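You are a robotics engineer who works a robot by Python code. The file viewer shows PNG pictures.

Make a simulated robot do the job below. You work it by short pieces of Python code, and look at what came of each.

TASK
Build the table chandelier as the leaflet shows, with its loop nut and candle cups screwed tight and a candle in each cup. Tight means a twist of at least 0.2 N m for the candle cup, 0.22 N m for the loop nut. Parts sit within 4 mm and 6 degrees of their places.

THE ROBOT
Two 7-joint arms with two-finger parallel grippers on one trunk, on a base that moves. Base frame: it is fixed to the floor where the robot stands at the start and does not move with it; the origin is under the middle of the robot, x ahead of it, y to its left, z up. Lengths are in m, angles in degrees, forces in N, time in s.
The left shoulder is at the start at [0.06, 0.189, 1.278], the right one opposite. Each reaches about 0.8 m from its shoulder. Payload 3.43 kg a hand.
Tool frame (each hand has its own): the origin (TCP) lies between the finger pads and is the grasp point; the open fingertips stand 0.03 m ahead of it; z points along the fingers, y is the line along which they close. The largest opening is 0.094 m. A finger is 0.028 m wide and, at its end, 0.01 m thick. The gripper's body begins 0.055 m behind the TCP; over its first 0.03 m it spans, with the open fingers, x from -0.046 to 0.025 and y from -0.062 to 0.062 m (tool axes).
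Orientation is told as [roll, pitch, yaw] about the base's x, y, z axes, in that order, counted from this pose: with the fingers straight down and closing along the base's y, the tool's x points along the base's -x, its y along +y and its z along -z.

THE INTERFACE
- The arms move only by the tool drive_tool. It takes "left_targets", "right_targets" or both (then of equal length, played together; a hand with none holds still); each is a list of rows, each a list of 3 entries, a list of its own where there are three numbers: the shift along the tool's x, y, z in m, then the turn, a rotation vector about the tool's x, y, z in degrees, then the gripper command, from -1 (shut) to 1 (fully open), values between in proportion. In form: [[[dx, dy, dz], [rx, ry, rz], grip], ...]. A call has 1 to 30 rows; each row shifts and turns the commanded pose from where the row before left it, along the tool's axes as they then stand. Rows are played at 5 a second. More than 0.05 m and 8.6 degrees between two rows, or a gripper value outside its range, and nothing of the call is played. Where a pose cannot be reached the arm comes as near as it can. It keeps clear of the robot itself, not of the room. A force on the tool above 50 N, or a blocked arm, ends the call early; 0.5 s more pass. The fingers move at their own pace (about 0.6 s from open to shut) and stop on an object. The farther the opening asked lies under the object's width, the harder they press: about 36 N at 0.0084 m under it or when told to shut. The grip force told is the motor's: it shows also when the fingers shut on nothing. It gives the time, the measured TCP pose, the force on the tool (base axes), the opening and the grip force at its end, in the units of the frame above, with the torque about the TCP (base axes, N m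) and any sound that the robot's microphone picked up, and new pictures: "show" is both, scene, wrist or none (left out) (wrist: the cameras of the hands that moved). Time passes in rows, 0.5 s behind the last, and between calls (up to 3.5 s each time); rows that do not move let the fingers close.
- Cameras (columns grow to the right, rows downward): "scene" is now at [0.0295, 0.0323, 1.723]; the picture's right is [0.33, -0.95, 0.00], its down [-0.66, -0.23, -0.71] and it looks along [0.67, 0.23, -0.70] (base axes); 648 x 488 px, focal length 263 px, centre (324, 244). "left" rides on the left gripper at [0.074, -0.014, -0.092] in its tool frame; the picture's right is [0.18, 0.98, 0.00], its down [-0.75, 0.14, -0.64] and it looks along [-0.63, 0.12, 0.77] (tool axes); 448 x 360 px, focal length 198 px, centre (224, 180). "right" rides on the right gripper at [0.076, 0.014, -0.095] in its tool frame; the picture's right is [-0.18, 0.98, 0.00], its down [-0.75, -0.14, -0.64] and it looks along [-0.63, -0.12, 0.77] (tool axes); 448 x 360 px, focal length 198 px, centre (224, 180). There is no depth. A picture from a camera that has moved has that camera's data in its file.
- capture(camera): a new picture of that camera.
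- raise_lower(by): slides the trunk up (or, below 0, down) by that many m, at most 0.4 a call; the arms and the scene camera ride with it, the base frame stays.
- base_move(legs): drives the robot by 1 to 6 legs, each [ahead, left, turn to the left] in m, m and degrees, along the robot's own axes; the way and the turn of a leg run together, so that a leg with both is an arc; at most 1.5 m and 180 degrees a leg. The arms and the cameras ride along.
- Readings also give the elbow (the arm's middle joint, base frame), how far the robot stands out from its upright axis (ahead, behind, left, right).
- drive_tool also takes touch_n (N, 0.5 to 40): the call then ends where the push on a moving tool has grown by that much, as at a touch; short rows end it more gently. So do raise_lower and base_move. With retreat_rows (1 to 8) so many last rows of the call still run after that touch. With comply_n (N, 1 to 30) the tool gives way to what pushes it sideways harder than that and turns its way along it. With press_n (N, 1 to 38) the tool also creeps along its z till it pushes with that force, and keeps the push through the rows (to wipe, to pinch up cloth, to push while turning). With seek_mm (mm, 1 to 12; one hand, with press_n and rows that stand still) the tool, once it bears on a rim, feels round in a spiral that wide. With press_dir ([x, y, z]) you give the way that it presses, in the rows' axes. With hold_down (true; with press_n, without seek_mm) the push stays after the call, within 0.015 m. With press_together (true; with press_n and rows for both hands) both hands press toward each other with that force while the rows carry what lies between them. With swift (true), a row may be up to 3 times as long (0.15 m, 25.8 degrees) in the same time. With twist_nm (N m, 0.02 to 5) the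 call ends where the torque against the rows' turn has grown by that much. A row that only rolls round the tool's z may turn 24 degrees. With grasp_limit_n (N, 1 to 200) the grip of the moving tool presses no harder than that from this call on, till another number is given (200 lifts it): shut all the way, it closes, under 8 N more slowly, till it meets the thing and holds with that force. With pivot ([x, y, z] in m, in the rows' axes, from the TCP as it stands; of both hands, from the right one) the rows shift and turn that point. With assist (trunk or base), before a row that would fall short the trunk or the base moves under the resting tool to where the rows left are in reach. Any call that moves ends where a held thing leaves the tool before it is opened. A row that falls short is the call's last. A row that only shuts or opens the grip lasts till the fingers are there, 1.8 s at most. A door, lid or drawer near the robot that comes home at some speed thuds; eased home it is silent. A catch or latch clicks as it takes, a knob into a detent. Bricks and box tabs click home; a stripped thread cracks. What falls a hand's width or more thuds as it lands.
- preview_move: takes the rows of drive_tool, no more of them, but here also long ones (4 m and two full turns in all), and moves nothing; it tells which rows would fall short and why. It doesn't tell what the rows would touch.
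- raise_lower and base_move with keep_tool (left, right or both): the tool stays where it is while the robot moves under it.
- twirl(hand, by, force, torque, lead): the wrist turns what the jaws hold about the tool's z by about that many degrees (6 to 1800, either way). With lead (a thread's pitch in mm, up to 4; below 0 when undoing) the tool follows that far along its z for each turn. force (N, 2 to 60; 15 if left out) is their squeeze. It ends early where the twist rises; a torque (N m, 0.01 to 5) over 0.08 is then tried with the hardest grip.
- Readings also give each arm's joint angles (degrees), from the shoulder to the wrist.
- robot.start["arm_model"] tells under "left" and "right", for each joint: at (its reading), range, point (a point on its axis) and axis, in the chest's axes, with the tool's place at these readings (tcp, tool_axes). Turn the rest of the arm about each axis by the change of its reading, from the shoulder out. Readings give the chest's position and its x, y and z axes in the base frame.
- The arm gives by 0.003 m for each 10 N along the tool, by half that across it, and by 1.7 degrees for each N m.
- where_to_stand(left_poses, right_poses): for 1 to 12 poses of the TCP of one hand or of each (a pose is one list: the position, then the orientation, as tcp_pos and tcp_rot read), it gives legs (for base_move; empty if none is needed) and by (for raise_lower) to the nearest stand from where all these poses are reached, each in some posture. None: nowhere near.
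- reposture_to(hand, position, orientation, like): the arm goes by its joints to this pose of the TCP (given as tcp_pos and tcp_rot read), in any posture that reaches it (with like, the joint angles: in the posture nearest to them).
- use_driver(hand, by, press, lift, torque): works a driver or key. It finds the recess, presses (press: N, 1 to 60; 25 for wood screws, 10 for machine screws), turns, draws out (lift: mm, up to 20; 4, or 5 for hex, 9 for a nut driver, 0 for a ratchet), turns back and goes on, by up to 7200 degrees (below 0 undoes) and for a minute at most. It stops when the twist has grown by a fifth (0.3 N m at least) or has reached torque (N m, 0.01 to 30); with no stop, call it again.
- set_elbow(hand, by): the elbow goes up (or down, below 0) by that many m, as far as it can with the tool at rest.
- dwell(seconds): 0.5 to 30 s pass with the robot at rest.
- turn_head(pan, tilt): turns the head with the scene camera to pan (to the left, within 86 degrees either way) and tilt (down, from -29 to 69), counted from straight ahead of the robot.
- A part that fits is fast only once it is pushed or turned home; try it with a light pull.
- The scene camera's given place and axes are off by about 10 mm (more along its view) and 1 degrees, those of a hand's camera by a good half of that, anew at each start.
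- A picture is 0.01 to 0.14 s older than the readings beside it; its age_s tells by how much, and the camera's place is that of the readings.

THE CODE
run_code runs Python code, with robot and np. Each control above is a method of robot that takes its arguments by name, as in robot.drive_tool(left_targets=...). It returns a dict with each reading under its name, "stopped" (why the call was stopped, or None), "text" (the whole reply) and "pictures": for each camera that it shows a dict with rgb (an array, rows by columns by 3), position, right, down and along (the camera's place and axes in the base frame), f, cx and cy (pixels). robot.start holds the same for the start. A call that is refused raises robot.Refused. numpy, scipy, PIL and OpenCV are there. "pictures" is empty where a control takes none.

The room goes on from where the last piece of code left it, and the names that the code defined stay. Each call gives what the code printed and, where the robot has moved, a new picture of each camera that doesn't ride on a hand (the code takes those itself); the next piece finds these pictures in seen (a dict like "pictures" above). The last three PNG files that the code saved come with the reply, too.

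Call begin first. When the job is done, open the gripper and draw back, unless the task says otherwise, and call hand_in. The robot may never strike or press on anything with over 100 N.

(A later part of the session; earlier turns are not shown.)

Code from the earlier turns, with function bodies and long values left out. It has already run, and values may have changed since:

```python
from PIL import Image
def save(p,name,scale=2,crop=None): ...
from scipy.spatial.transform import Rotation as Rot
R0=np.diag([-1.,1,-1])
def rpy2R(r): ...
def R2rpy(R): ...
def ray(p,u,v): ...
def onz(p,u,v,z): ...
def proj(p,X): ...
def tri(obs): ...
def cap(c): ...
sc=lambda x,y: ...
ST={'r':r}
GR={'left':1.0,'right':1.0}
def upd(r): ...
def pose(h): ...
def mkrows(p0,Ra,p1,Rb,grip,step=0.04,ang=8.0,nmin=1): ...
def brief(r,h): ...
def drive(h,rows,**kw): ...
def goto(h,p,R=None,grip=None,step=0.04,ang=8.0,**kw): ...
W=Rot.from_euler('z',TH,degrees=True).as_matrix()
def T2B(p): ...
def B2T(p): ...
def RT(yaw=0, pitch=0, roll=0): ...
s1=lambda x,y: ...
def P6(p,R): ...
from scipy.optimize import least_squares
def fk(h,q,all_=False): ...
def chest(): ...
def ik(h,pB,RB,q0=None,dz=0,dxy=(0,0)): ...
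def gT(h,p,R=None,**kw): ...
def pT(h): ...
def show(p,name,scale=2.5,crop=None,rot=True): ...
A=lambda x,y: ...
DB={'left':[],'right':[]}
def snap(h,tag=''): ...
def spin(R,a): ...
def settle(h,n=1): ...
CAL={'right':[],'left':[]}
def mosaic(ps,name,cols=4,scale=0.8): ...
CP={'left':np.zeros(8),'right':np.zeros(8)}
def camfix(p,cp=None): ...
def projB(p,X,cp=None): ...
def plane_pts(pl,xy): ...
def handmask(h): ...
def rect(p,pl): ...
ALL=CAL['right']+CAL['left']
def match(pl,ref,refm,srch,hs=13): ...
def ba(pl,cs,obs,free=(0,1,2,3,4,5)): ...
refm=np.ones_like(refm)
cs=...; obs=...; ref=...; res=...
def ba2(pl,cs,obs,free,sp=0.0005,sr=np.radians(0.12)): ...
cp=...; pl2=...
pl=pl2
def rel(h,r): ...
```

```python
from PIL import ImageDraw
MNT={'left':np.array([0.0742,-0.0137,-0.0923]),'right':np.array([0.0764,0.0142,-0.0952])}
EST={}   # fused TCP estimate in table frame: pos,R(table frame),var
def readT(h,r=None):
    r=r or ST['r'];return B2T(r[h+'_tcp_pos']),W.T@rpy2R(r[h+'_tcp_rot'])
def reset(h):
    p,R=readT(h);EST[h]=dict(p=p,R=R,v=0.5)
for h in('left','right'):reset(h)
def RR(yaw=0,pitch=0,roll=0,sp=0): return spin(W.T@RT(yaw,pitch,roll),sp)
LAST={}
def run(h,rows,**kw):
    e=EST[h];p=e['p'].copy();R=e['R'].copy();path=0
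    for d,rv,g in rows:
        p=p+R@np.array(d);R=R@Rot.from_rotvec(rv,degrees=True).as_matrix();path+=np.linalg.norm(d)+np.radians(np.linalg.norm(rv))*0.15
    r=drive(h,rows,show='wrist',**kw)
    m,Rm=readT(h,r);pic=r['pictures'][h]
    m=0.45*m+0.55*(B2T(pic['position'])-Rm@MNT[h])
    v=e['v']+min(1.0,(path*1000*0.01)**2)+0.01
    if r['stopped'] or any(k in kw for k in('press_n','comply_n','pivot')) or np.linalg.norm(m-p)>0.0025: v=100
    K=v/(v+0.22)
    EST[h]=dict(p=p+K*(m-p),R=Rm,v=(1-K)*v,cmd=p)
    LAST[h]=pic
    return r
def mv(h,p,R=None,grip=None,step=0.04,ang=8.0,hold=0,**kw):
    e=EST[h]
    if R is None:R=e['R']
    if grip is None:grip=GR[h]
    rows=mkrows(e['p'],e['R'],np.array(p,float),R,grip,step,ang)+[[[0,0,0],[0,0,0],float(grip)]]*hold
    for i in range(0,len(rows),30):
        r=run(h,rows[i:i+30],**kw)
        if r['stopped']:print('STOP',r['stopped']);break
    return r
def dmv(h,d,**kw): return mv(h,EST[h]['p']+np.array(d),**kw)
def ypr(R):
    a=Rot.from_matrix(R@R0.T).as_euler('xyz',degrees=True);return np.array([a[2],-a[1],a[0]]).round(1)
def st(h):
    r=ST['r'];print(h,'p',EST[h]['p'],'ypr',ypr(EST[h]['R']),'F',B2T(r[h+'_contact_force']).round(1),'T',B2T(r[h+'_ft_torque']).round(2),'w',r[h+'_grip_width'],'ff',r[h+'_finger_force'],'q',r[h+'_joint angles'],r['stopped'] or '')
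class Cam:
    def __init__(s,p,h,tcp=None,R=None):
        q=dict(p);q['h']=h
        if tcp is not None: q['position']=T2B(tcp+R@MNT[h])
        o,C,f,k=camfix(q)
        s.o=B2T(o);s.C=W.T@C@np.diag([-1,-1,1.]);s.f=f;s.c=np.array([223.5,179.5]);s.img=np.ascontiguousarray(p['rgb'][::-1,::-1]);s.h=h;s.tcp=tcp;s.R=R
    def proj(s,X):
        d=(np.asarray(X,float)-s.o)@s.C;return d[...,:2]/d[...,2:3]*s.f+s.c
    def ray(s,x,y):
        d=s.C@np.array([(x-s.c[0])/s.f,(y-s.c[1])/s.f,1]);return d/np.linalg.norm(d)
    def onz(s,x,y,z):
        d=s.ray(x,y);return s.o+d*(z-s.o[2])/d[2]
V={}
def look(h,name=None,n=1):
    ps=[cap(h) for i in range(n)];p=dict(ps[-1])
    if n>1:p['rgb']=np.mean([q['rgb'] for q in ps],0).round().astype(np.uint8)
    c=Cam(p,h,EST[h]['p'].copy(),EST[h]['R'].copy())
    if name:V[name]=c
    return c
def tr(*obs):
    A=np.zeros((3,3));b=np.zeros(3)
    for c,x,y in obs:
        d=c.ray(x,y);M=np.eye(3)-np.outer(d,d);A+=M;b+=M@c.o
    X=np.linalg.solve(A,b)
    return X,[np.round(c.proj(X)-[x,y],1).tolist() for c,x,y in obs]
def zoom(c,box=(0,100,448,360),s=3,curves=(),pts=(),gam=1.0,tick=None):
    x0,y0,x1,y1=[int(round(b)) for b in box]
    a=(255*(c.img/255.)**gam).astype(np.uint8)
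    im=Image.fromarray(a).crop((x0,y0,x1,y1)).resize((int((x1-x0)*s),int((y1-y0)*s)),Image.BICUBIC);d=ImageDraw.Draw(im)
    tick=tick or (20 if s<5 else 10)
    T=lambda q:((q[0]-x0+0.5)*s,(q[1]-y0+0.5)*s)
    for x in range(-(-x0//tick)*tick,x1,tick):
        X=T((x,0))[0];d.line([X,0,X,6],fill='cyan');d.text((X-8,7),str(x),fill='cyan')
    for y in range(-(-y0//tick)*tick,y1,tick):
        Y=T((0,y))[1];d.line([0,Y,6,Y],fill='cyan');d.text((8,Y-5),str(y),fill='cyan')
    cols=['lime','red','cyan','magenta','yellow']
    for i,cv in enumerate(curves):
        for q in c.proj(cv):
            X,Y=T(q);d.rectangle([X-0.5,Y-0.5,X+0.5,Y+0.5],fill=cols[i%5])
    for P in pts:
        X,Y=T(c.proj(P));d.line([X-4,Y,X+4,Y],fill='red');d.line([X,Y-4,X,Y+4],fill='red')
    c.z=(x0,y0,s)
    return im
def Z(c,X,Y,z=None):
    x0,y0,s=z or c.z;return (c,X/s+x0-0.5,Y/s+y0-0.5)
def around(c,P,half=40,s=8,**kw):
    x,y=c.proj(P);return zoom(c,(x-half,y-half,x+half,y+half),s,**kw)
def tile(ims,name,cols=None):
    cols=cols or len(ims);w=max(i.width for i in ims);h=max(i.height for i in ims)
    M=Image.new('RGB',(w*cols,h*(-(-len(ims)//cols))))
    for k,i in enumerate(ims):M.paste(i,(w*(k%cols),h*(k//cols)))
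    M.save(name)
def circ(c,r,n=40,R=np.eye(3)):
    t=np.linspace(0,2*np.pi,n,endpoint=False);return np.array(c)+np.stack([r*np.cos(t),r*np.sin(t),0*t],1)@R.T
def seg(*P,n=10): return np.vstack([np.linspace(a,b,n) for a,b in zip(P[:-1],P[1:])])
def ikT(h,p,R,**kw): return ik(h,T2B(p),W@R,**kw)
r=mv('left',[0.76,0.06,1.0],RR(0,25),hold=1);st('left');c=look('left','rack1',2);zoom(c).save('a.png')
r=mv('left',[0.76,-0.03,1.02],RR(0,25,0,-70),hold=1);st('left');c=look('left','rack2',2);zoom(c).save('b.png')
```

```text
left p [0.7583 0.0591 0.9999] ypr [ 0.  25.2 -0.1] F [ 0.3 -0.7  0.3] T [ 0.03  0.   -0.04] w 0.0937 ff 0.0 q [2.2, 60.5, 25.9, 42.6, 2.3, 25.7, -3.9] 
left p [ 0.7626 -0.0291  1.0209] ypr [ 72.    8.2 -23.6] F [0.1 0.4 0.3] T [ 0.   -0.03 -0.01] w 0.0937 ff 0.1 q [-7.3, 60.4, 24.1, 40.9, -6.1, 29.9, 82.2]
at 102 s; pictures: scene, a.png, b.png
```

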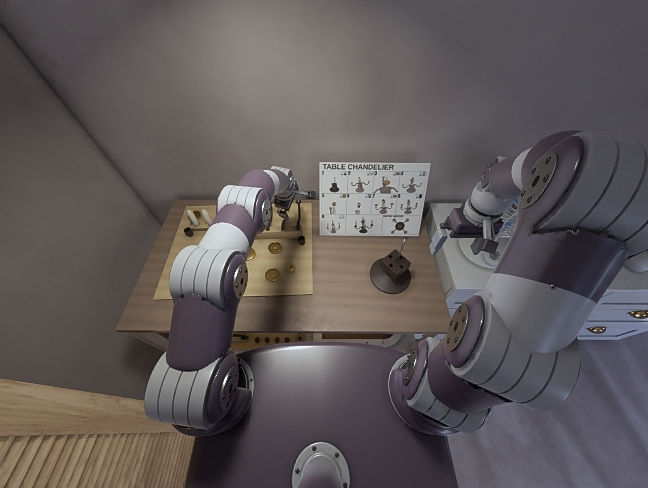

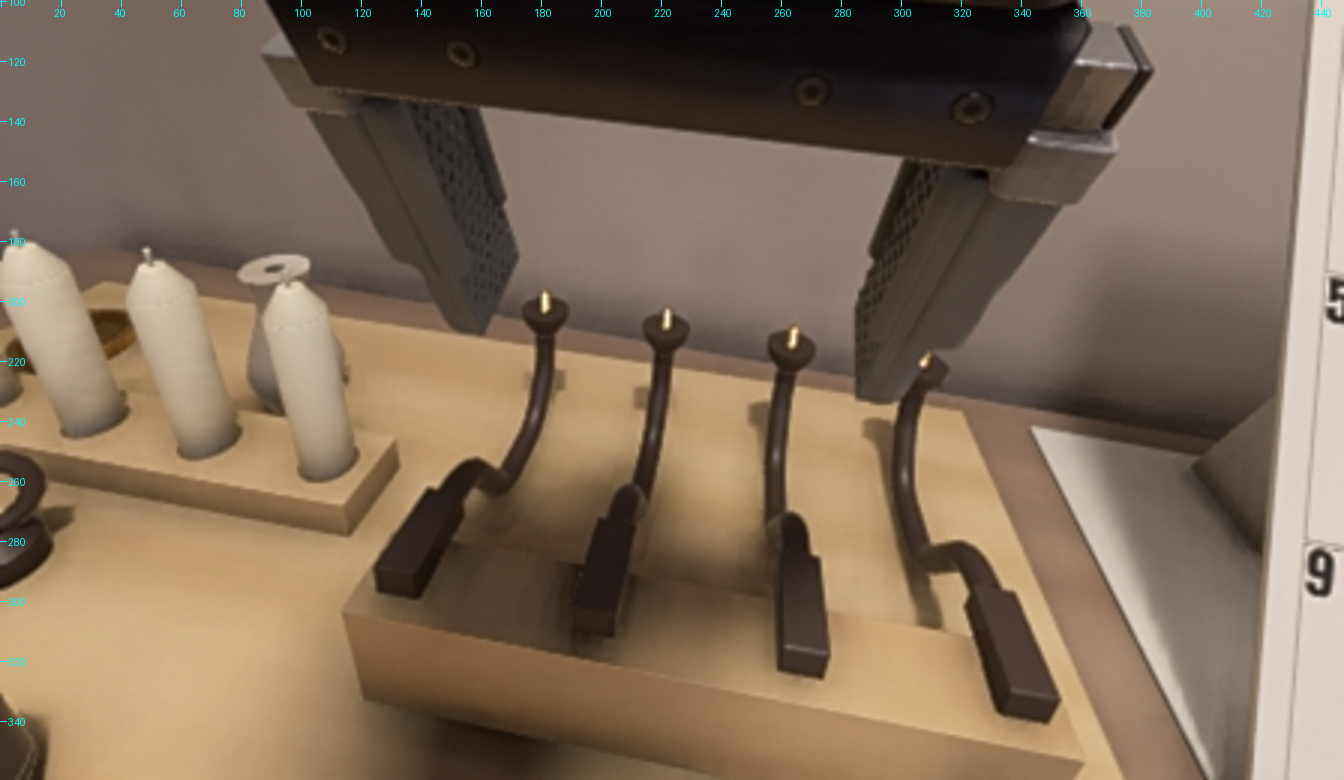

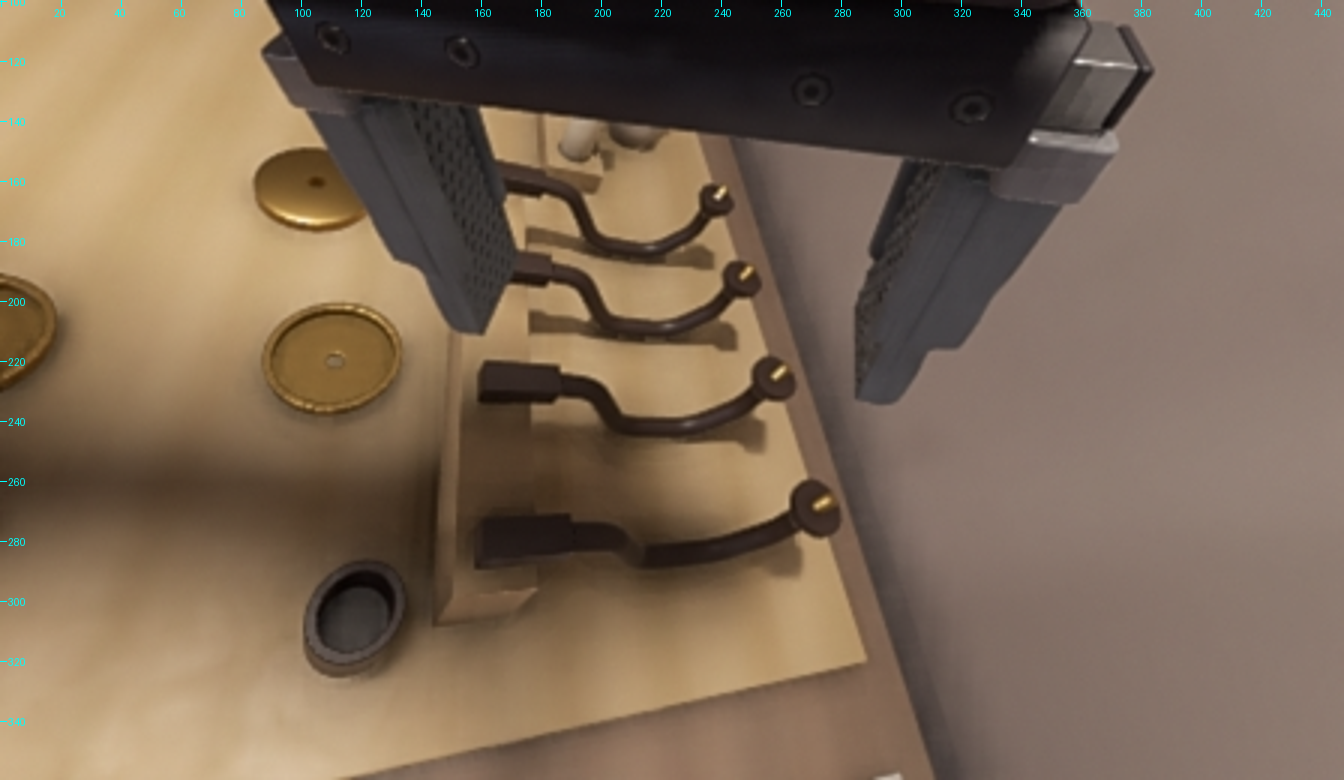

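```python
a,b=V['rack1'],V['rack2'];za=(0,100,3)
A=lambda x,y:Z(a,x,y,za);B=lambda x,y:Z(b,x,y,za)
for n,o in dict(stud1=(A(545,292),B(724,187)),stud2=(A(668,309),B(751,267)),stud3=(A(795,326),B(786,366)),stud4=(A(928,353),B(829,498)),
  trayFR=(A(963,411),B(867,661)),bar3nl=(A(779,648),B(481,362)),bar3nr=(A(829,652),B(479,388)),bar3fr=(A(819,557),B(560,392)),bar4nr=(A(1059,698),B(476,562)),rackNR=(A(1084,762),B(450,615)),dish=(A(0,0),B(336,360))).items():
    print(n,*tr(*o))
tile([zoom(a,(240,260,370,360),6,gam=0.6),zoom(b,(140,200,290,320),6,gam=0.6)],'a.png')
```

```text
stud1 [0.8799 0.1363 0.9078] [[-0.0, -0.1], [-0.1, 0.1]]
stud2 [0.882  0.0747 0.9076] [[-0.0, -0.0], [-0.0, 0.0]]
stud3 [0.8841 0.0137 0.9079] [[-0.1, -0.1], [-0.1, 0.1]]
stud4 [ 0.8861 -0.048   0.9045] [[-0.5, -1.1], [-0.9, 0.9]]
trayFR [ 0.9452 -0.0999  0.8291] [[-0.0, -0.1], [-0.0, 0.1]]
bar3nl [0.7456 0.0169 0.8871] [[0.3, 0.7], [0.4, -0.2]]
bar3nr [0.745  0.0035 0.8905] [[0.5, 1.2], [0.6, -0.4]]
bar3fr [0.7778 0.0044 0.8877] [[-0.1, -0.2], [-0.1, 0.1]]
bar4nr [ 0.7476 -0.0583  0.888 ] [[1.0, 1.6], [1.0, -0.7]]
rackNR [ 0.7434 -0.0694  0.8695] [[1.3, 2.1], [1.3, -0.9]]
dish [ 0.6562 -0.0299  1.0427] [[1165.7, 309.9], [-111.5, -110.5]]
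at 102 s; pictures: a.png
```

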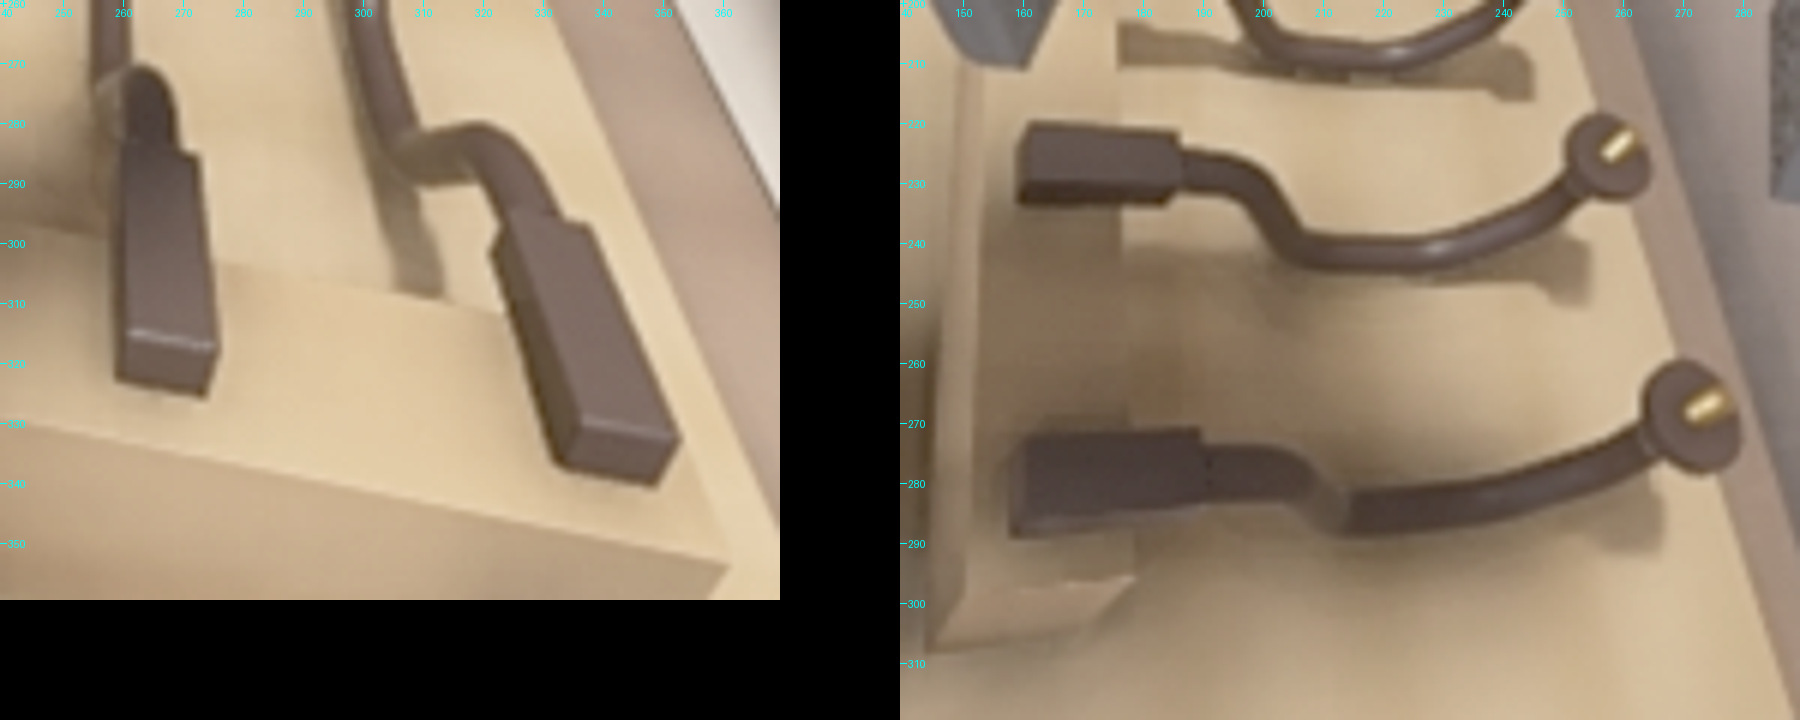

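```python
r=mv('left',[0.72,0.05,1.05],RR(0,20));
r=mv('left',[0.63,0.07,0.98],RR(0,0),hold=1);st('left');c=look('left','t1',2);zoom(c).save('a.png')
r=mv('left',[0.63,0.30,1.0],RR(10,5),hold=1);st('left');c=look('left','t2',2);zoom(c).save('b.png')
r=mv('left',[0.75,0.33,1.03],RR(15,30),hold=1);st('left');c=look('left','t3',2);zoom(c).save('c.png')
```

```text
left p [0.6302 0.0686 0.9792] ypr [ 0.   0.1 -0. ] F [-0.9  0.9 -0.5] T [-0.02 -0.01  0.02] w 0.0937 ff 0.2 q [3.4, 51.2, 30.5, 57.1, 0.1, 41.1, -3.4] 
left p [0.6285 0.301  1.    ] ypr [10.2  5.1  0.2] F [ 0.9  0.9 -1.1] T [-0.03  0.02 -0.01] w 0.0937 ff 0.0 q [28.7, 60.4, 21.5, 45.8, 2.2, 47.4, -19.8] 
left p [0.7513 0.3296 1.0308] ypr [15.1 29.9 -0.4] F [-0.2  0.1  0.6] T [ 0.01 -0.03 -0.02] w 0.0937 ff 0.0 q [27.3, 76.2, 10.6, 27.6, 10.8, 36.8, -19.2]
at 109 s; pictures: scene, a.png, b.png, c.png
```

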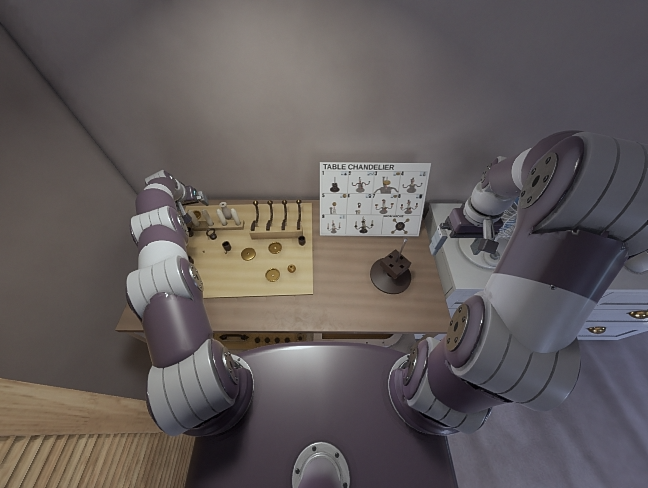

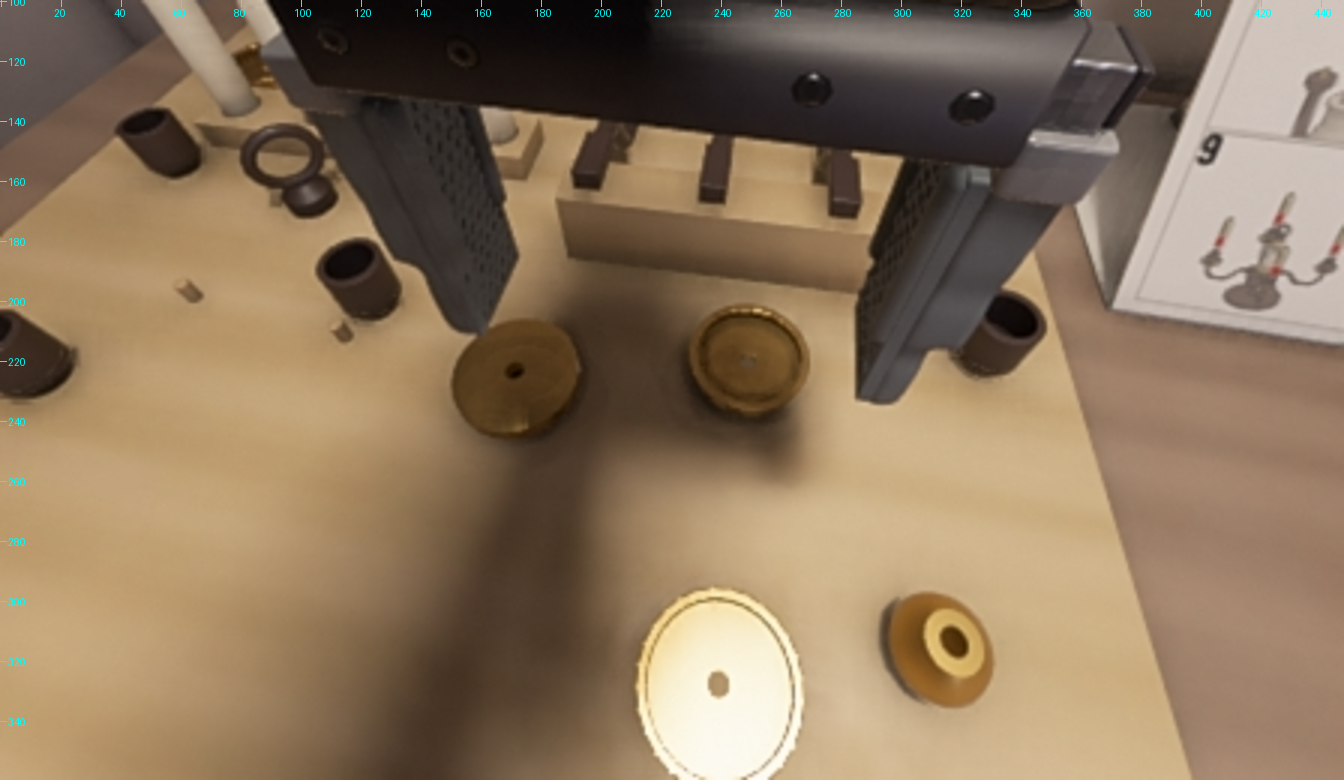

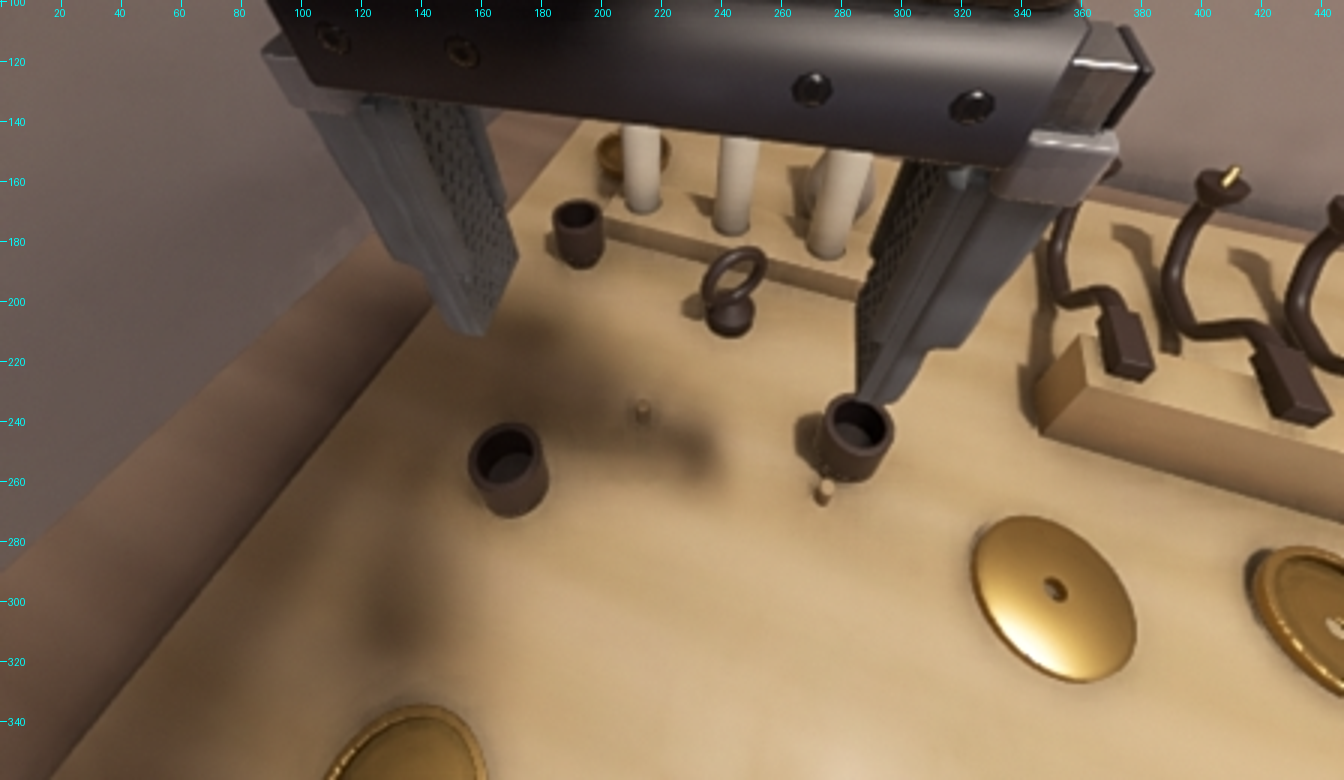

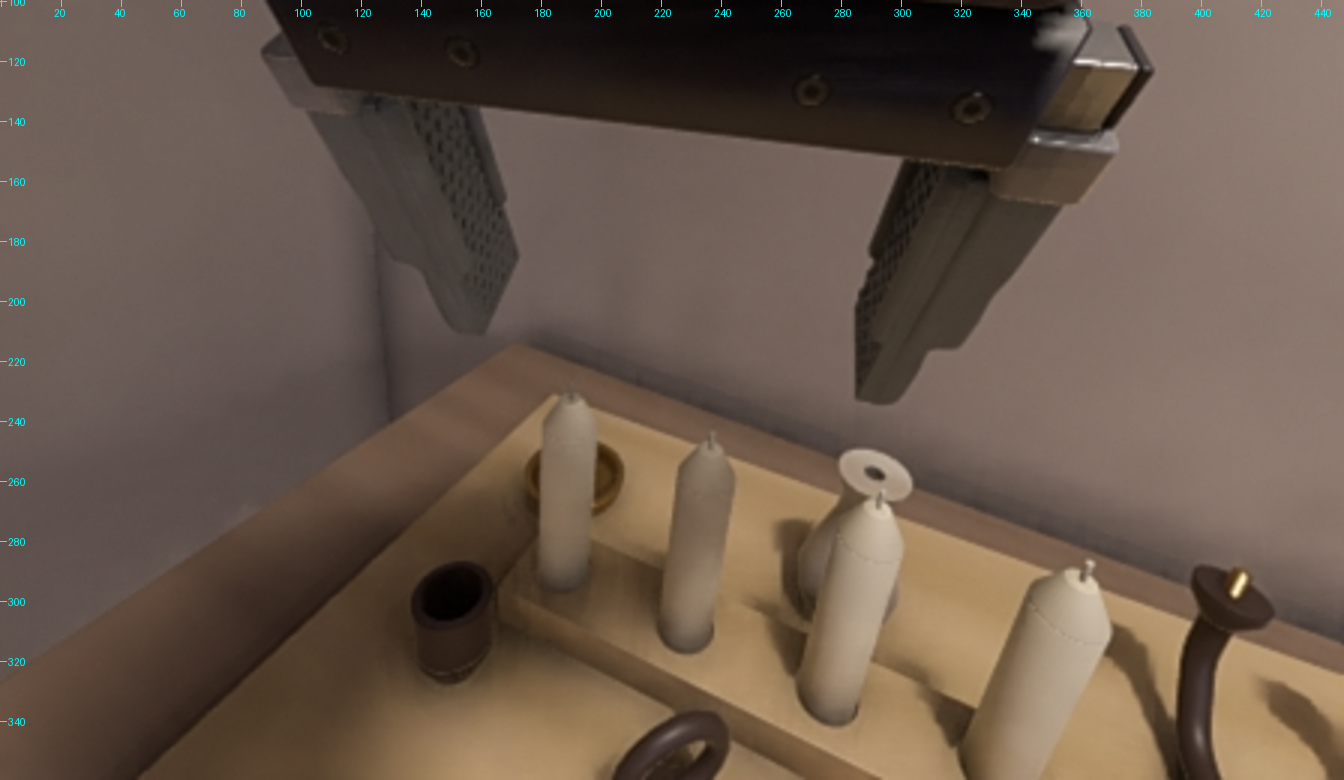

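```python
for p in DB['left']+DB['right']:
    if p['tag']!='cal': V[p['tag']]=Cam(p,p['h'])
z3=(0,100,3)
def O(n,x,y): return Z(V[n],x,y,z3)
PT={}
for n,o in dict(cover=[O('t1',515,371),O('t2',1055,589),O('tray',686,452)],dishB=[O('t1',748,362),O('rack2',336,360),O('tray',848,442)],dishA=[O('t1',718,684),O('tray',853,668)],
 ball=[O('t1',954,642),O('tray',1005,642),O('hubtop',91,541)],cup1=[O('t1',1011,320),O('tray',1034,417),O('hubtop',206,349)],cup2=[O('t1',349,260),O('t2',859,424),O('tray',568,374)],
 cup3=[O('t2',505,458),O('tray',331,435)],cup4=[O('t1',143,124),O('t2',577,216),O('t3',452,595),O('tray2',309,545)],vase=[O('t3',874,473),O('rack1',274,268),O('tray2',616,392),O('tray',581,147)],
 c1=[O('t3',1090,563),O('tray2',710,437),O('rack1',286,270)],c2=[O('t3',882,493),O('tray2',589,421),O('rack1',146,250)],c3=[O('t3',712,434),O('tray2',478,403),O('rack1',14,232)],c4=[O('t3',571,385),O('tray2',370,384)],
 ring=[O('t1',283,157),O('t2',735,276),O('tray2',475,612)],peg1=[O('t1',183,285),O('t2',642,406)],peg2=[O('t1',338,325),O('t2',826,486)],trayFL=[O('t3',555,395),O('tray2',384,362)]).items():
    X,e=tr(*o);PT[n]=X;print(n,X,e)
print('dishC',V['tray'].onz(*O('tray',286,646)[1:],0.831),'dishD',V['t3'].onz(*O('t3',575,476)[1:],0.835))
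r=mv('left',[0.6,0.2,1.08],RR(0,10))
reset('right')
r=mv('right',[0.50,-0.40,1.12],RR(0,0),hold=1)
r=mv('right',[0.50,-0.40,1.02],RR(0,0),hold=1);st('right');c=look('right','h1',2);zoom(c).save('a.png')
```

```text
cover [0.6603 0.1484 0.8362] [[-0.3, -0.0], [-0.3, -0.6], [0.3, 0.3]]
dishB [0.6886 0.0433 0.8317] [[-0.4, -1.0], [-0.7, 0.6], [-0.1, 0.3]]
dishA [0.5636 0.0399 0.8287] [[-0.1, -0.5], [0.1, 0.3]]
ball [ 0.5862 -0.0319  0.8547] [[-0.3, -0.1], [0.1, 0.4], [0.1, -0.3]]
cup1 [ 0.7121 -0.0667  0.8622] [[-0.6, -0.5], [0.3, 1.0], [0.1, -0.5]]
cup2 [0.6876 0.2345 0.8638] [[0.0, 0.6], [0.3, -0.9], [-0.2, 0.2]]
cup3 [0.6196 0.3676 0.864 ] [[0.2, -0.8], [-0.1, 0.5]]
cup4 [0.7611 0.4092 0.8627] [[0.3, -0.1], [-0.5, -0.4], [0.8, 0.3], [-0.4, 0.5]]
vase [0.8629 0.2706 0.9073] [[0.3, -0.2], [-0.1, 0.3], [-0.2, -0.1], [0.1, 0.0]]
c1 [0.8085 0.2104 0.9439] [[0.7, 0.2], [-0.3, -0.4], [-0.0, 0.5]]
c2 [0.8064 0.2694 0.9435] [[0.1, 0.0], [0.3, -0.8], [-0.8, 0.9]]
c3 [0.8052 0.3276 0.9431] [[0.6, 0.2], [-0.2, -0.7], [-0.5, 0.7]]
c4 [0.8066 0.3883 0.9403] [[0.4, 0.5], [-0.4, -0.3]]
ring [0.7474 0.3087 0.8647] [[-0.3, 0.1], [-0.3, -0.1], [0.6, -0.0]]
peg1 [0.6737 0.3306 0.839 ] [[-0.1, 0.3], [0.1, -0.3]]
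peg2 [0.667  0.2404 0.8382] [[-0.0, 0.1], [0.0, -0.1]]
trayFL [0.9276 0.4776 0.8299] [[-0.2, -0.3], [0.2, 0.2]]
dishC [0.5159 0.3488 0.831 ] dishD [0.8645 0.42   0.835 ]
right p [ 0.5018 -0.3995  1.0218] ypr [-0.1 -0.  -0.2] F [0.7 0.4 0.4] T [ 0.01  0.06 -0.01] w 0.0941 ff 0.1 q [9.7, 27.5, 34.1, 95.5, -0.3, 22.7, -9.4]
at 114 s; pictures: scene, a.png
```

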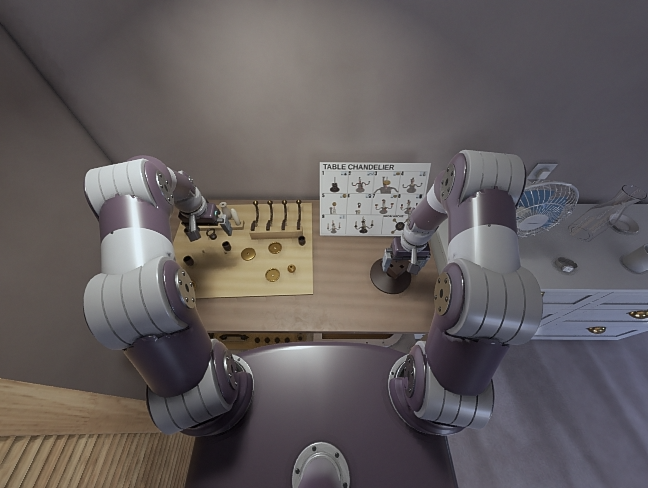

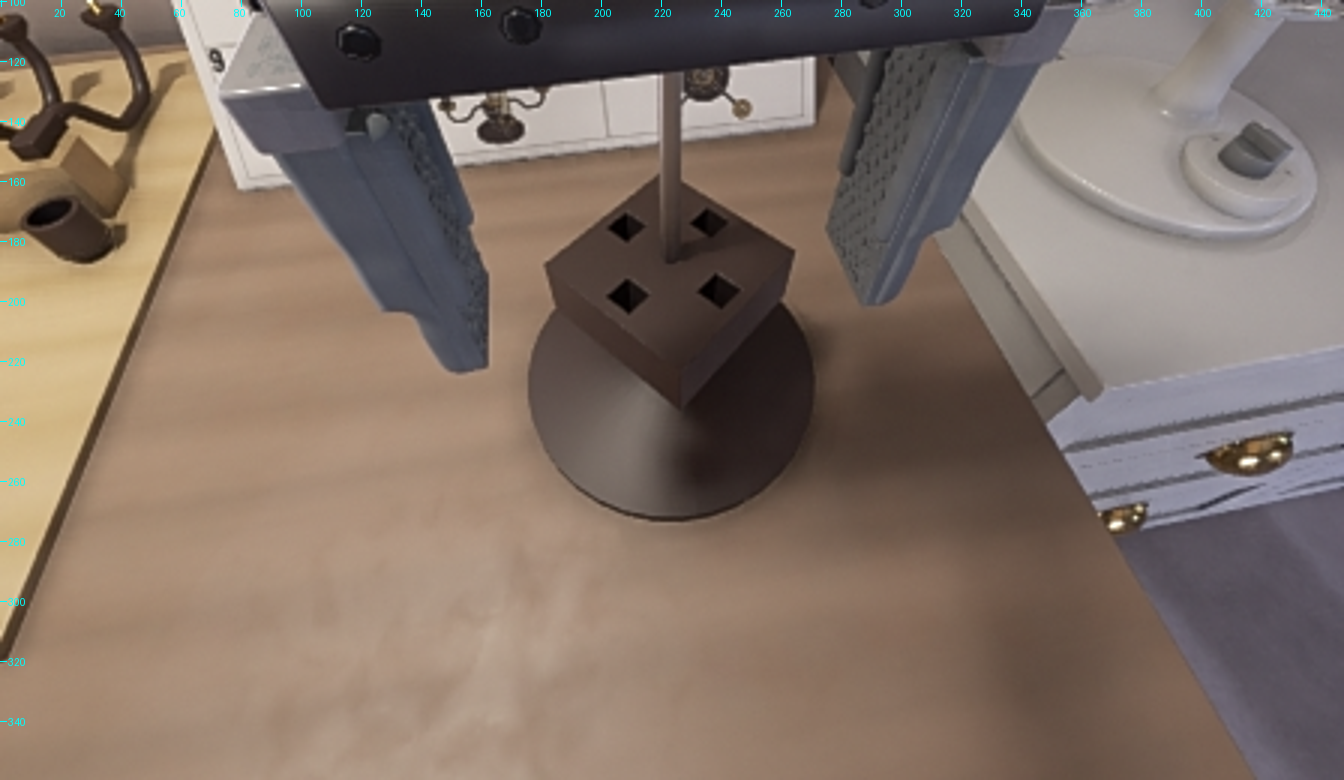

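```python
r=mv('right',[0.50,-0.40,1.11],RR(0,0))
r=mv('right',[0.565,-0.375,1.11],RR(-90,0),hold=1);st('right');look('right','h2',2)
r=mv('right',[0.565,-0.42,1.11],RR(90,0),hold=1);st('right');look('right','h3',2)
r=mv('right',[0.56,-0.40,1.12],RR(0,0),hold=1);st('right');look('right','h4',2)
ims=[around(V[n],[0.57,-0.4,0.96],70,4.8,gam=0.7) for n in('h1','h2','h3','h4')]
ZZ={n:V[n].z for n in('h1','h2','h3','h4')}
tile(ims,'a.png',2)
```

```text
right p [ 0.5644 -0.3752  1.1089] ypr [-89.9   0.1   0.2] F [ 0.6  0.5 -0.1] T [-0.03 -0.   -0.01] w 0.0941 ff 0.1 q [5.1, 27.3, 23.9, 86.6, -0.1, 42.0, 84.8] 
right p [ 0.5642 -0.4207  1.1076] ypr [90.2  0.3  0.2] F [ 0.3  0.3 -0.3] T [-0.01  0.02 -0.02] w 0.0941 ff 0.2 q [11.2, 28.6, 23.7, 84.3, 0.5, 43.5, -101.8] 
right p [ 0.5612 -0.4002  1.1198] ypr [-0.4  0.1 -0.2] F [-0.3 -0.2 -0.8] T [-0.02 -0.03  0.02] w 0.0941 ff 0.0 q [8.3, 25.6, 24.0, 86.4, -0.2, 43.7, -7.8]
at 126 s; pictures: scene, a.png
```

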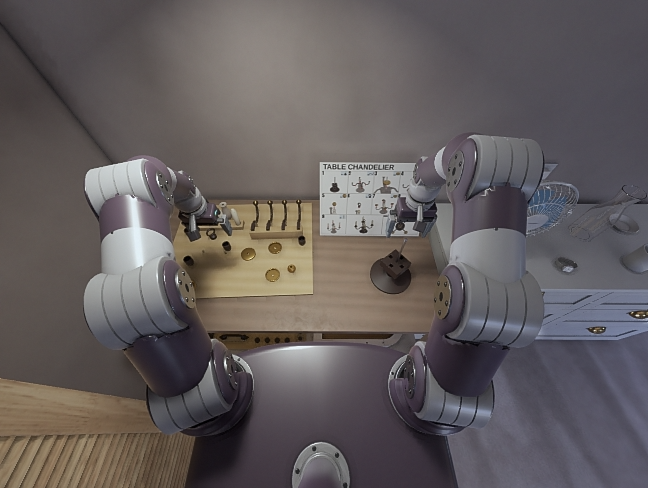

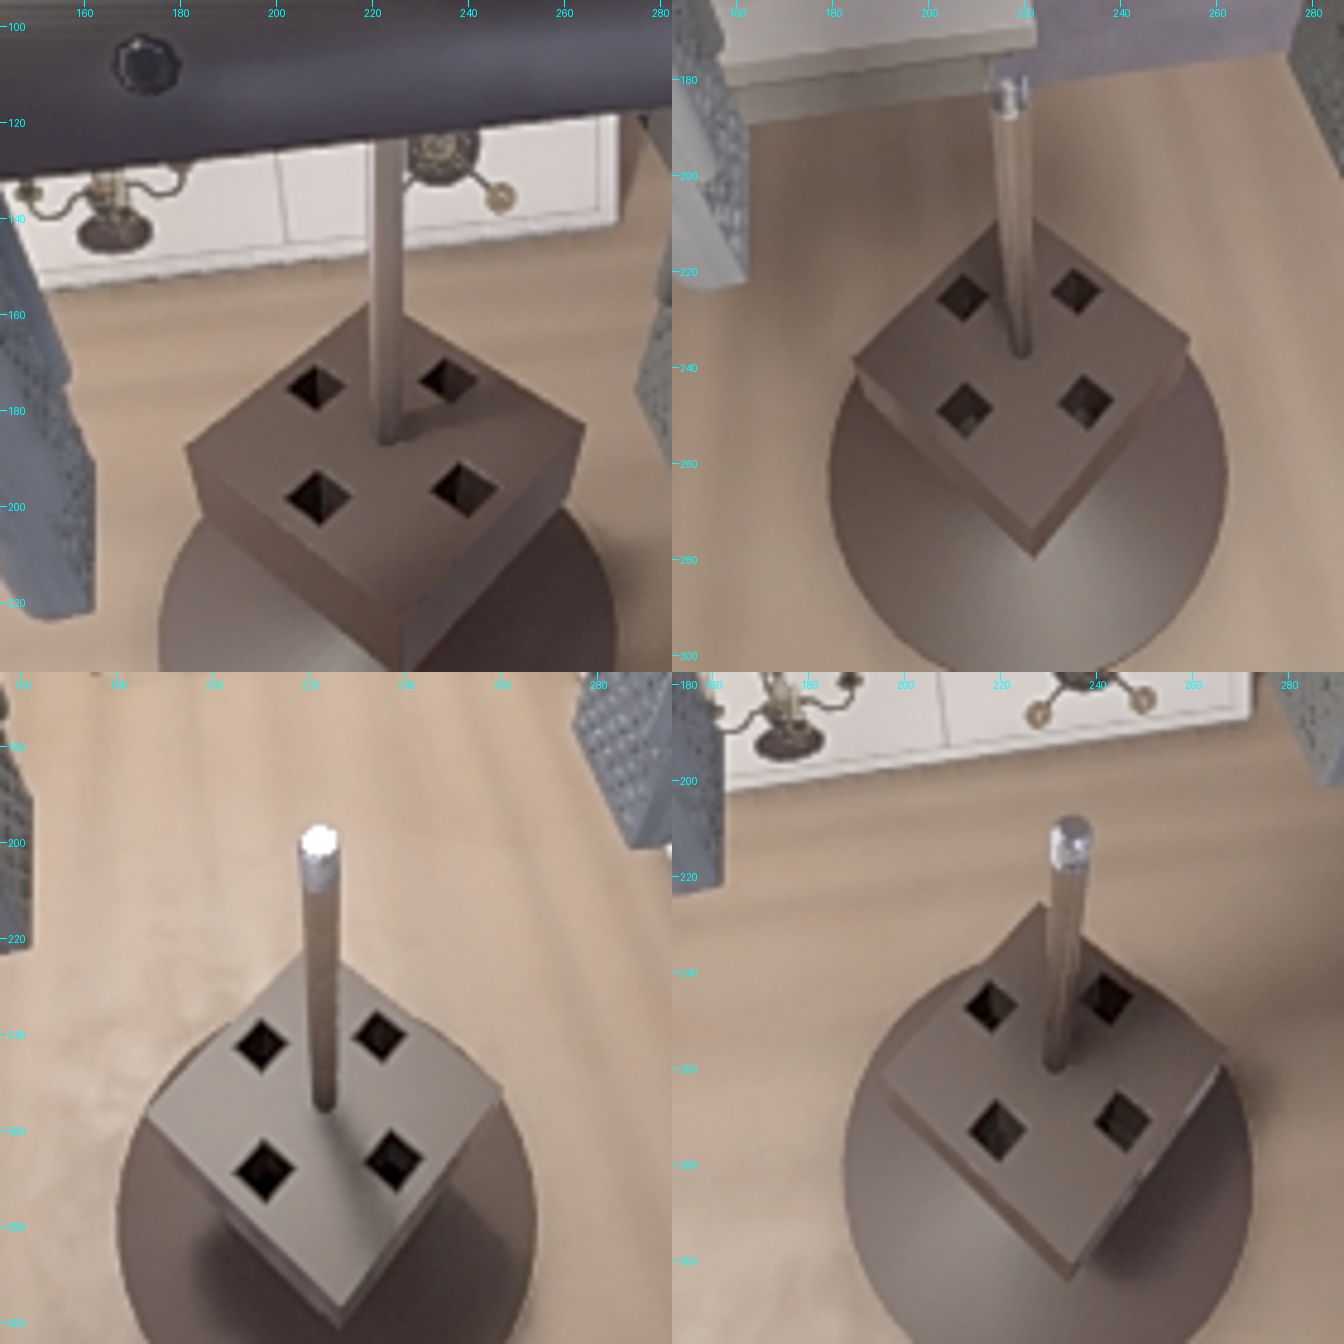

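```python
def OO(n,X,Y): return Z(V[n],X%672,Y%672,ZZ[n])
so={'h1':[(317,387),(448,381),(319,497),(464,490)],'h2':[(963,298),(1076,291),(964,410),(1086,403)],'h3':[(261,1045),(380,1036),(265,1170),(394,1161)],'h4':[(990,1006),(1107,998),(997,1130),(1124,1121)]}
def e_(a): return np.array([np.cos(np.radians(a)),np.sin(np.radians(a)),0])
def hubfit(obs,x0):
    def f(x):
        S=np.array([x[:3]+x[4]*e_(x[3]+90*k) for k in range(4)]);res=[]
        for c,px,py in obs:
            d=c.proj(S)-[px,py];res+=list(d[np.argmin((d**2).sum(1))])
        return res
    s=least_squares(f,x0,x_scale=[.001,.001,.001,1,.001]);return s.x,s.fun
x,res=hubfit([OO(n,*q) for n in so for q in so[n]],[0.57,-0.4,0.92,42,0.024]);print(x,res.round(1))
HUB=x
print('rodtop',tr(OO('h2',1009,88),OO('h3',319,841),OO('h4',1072,831)))
for n,q in[('h1',(186,446)),('h1',(585,426)),('h3',(146,1112)),('h3',(338,1303)),('h1',(286,498)),('h1',(352,496)),('h1',(318,470)),('h1',(320,526))]:
    d=V[n].onz(*OO(n,*q)[1:],x[2])-x[:3];print(n,d@e_(x[3])*1000,d@e_(x[3]+90)*1000)
for q in[(528,385),(815,382),(670,519)]: print(np.linalg.norm((V['h1'].onz(*O('h1',*q)[1:],0.828)-x[:3])[:2]))
print('rod dia',(342-300)/4.8/198*((np.array([x[0],x[1],1.04])-V['h3'].o)@V['h3'].C[:,2]))
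for u in(0.72,0.74,0.76,0.8): print(u,robot.where_to_stand(left_poses=[P6([u,0.0,0.9],RT())])['text'])
```

```text
[ 0.565  -0.4114  0.9248 38.0218  0.026 ] [ 0.5  0.3  0.9  0.1  0.6  0.4  0.9  0.2  0.1  0.  -0.1  0.1  0.2 -0.   0.  -0.2  0.6 -0.7  0.6 -0.4  0.3 -0.6  0.3 -0.6 -0.1  0.1 -0.3  0.1 -0.2
  0.3 -0.5  0.2]
rodtop (array([ 0.5651, -0.4103,  1.0577]), [[-0.2, -1.2], [0.7, 0.3], [-1.2, 1.0]])
h1 38.30523334306743 37.31229974492168
h1 -36.409600353526784 -36.827521865943886
h3 -38.13410359468098 37.09581195462262
h3 -37.88185427032366 -37.18832916208799
h1 6.980083784785485 31.693311636537096
h1 -5.043181179212763 20.384767926136444
h1 6.956883748284387 20.197025775780553
h1 -5.155315621818231 32.05525244591474
0.07836983778606875
0.07659289074260539
0.07741913679858933
rod dia 0.008502591906238425
0.72 legs: [[0.0, 0.075, 0.0], [0.0, 0.0, -90.0]]
by: -0.1
0.74 legs: [[0.0, 0.15, 0.0], [0.0, 0.0, -90.0]]
by: -0.1
0.76 legs: [[0.0, 0.15, 0.0], [0.0, 0.0, -90.0]]
by: -0.1
0.8 legs: None
by: None
at 126 s; pictures: scene
```

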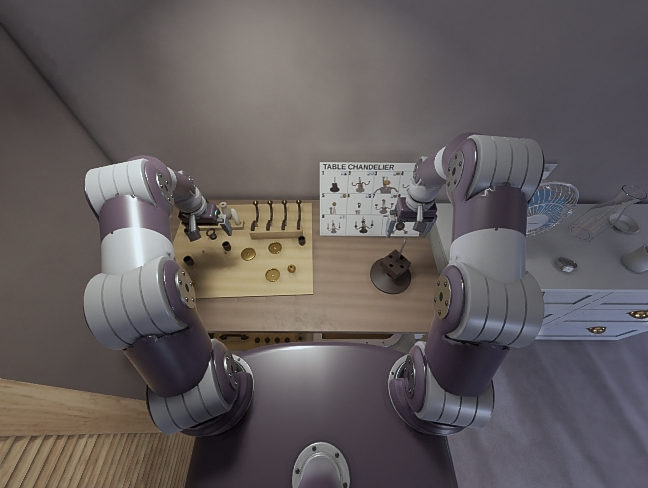

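```python
def onplane(o,P,n):
    c,x,y=o;d=c.ray(x,y);return c.o+d*((np.array(P)-c.o)@n)/(d@n)
AY=1.93;S2=np.array([0.882,0.0747,0.9076]);S1_=np.array([0.8799,0.1363,0.9078])
for q in[(748,279),(730,298),(700,320),(665,328),(620,324),(600,308),(590,285),(575,274),(552,271)]:
    X=onplane(O('rack2',*q),S2,e_(AY+90));print(((X-S2)@e_(AY)*1000).round(1),X[2].round(4))
r=mv('right',[0.52,-0.36,1.15],RR(0,0))
r=mv('right',[0.52,-0.25,1.15],RR(0,0),hold=1);st('right')
print(ikT('left',[0.52,-0.08,1.17],RR(-90,45)))
r=mv('left',[0.52,-0.08,1.17],RR(-90,45),hold=1);st('left')
c=look('left','g1',2);zoom(c,(0,0,448,360)).save('a.png')
```

```text
4.1 0.8973
2.8 0.8784
-4.9 0.8541
-23.4 0.8428
-52.7 0.8435
-69.9 0.8575
-82.3 0.877
-92.8 0.8847
-104.8 0.8851
right p [ 0.5193 -0.2491  1.1505] ypr [ 0.2 -0.1  0.2] F [-0.7  0.   1.1] T [ 0.   -0.01 -0.02] w 0.0941 ff 0.1 q [-13.0, 16.6, 24.9, 94.2, 0.2, 44.3, 12.7] 
(array([   4.,   39.,  -12.,  121.,   60.,   54., -139.]), 3.8)
left p [ 0.5211 -0.0812  1.1724] ypr [-90.   44.7   0.4] F [-1.1  0.2 -0.5] T [ 0.02  0.01 -0.03] w 0.0937 ff 0.1 q [3.5, 23.3, 22.3, 100.7, 58.9, 55.1, -138.1]
at 133 s; pictures: scene, a.png
```

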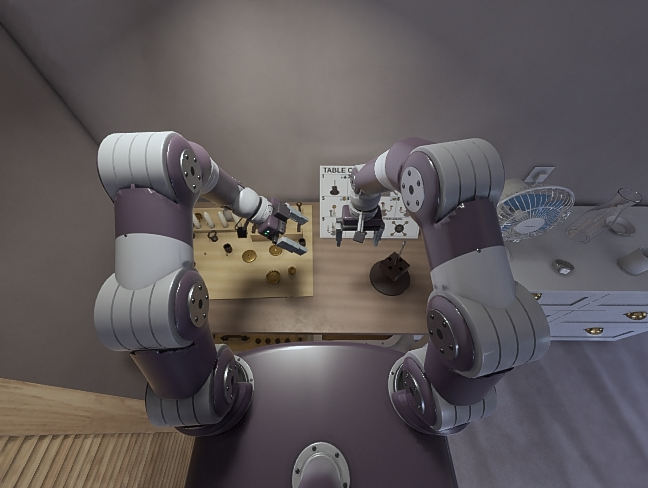

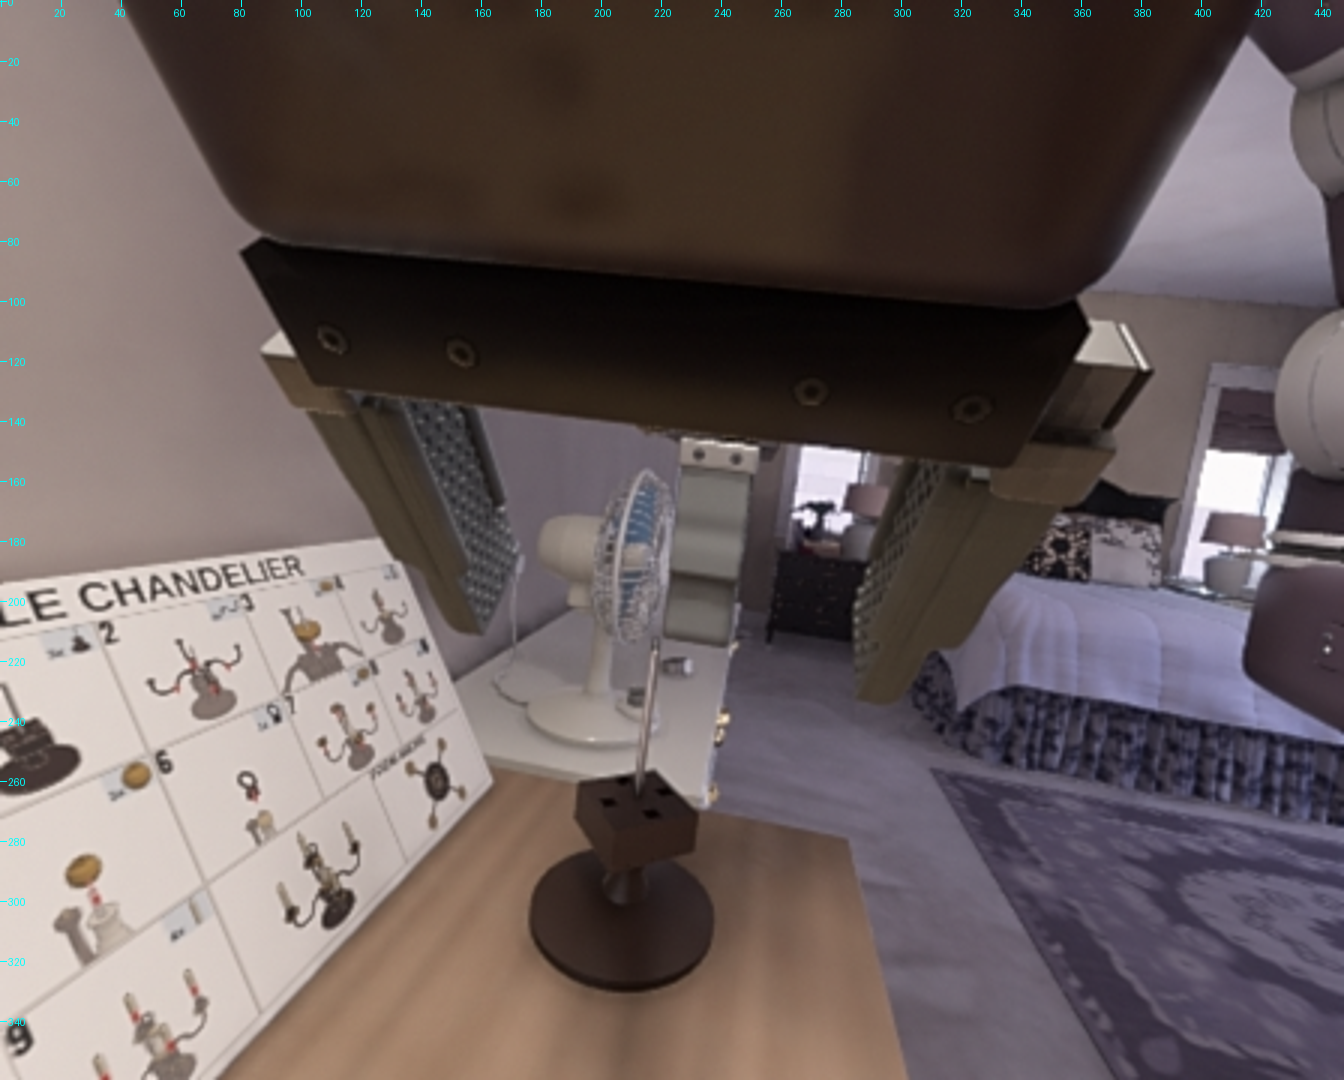

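```python
r=mv('right',[0.52,-0.25,1.01],RR(0,0),hold=1);st('right')
c=look('left','g2',2);e=EST['right']
gr=[np.array([e['p']+e['R']@np.array([x,0,z]) for x in np.arange(-0.06,0.121,0.02) for z in np.arange(-0.16,0.041,0.02)])]
zoom(c,(160,120,330,330),5,curves=gr,pts=[e['p']],gam=0.6).save('a.png')
print(ST['r']['text'])
```

```text
right p [ 0.5233 -0.2523  1.0131] ypr [-0.3 -0.   0. ] F [-0.6  0.2  0.1] T [-0.02  0.03 -0.01] w 0.0941 ff 0.1 q [-12.5, 30.8, 40.5, 82.6, 0.2, 25.9, 12.6] 
clock: 134.6
left_tcp_pos: [0.4697, 0.2412, 1.1718]
left_tcp_rot: [0.4, -44.7, -54.0]
left_contact_force: [-0.4, 0.4, -0.8]
left_ft_torque: [0.02, -0.02, 0.0]
left_grip_width: 0.0937
left_finger_force: 0.1
left_joint angles: [3.5, 23.3, 22.3, 100.7, 59.0, 55.0, -138.1]
left_elbow: [0.2418, 0.2401, 1.5263]
right_tcp_pos: [0.5724, 0.105, 1.0136]
right_tcp_rot: [0.0, 0.0, 35.7]
right_contact_force: [-0.6, -0.2, 0.1]
right_ft_torque: [-0.03, 0.01, -0.01]
right_grip_width: 0.0941
right_finger_force: 0.1
right_joint angles: [-12.5, 30.8, 40.5, 82.6, 0.2, 25.9, 12.6]
right_elbow: [0.4717, -0.0099, 1.4481]
right joints allow a turn about the tool's z of: [160.0, -180.0]
trunk travel left (down, up): [-0.865, 0.125]
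robot x, y, heading: [0.1504, -0.0742, 36.0]
stands out: [0.504, 0.256, 0.273, 0.267]
chest position: [0.1523, -0.0742, 1.2931]
chest axes: [[0.8094, 0.5873, -0.0018], [-0.5873, 0.8094, -0.0003], [0.0013, 0.0013, 1.0]]
head pan, tilt: [0.1, 55.0]
at 135 s; pictures: scene, a.png
```

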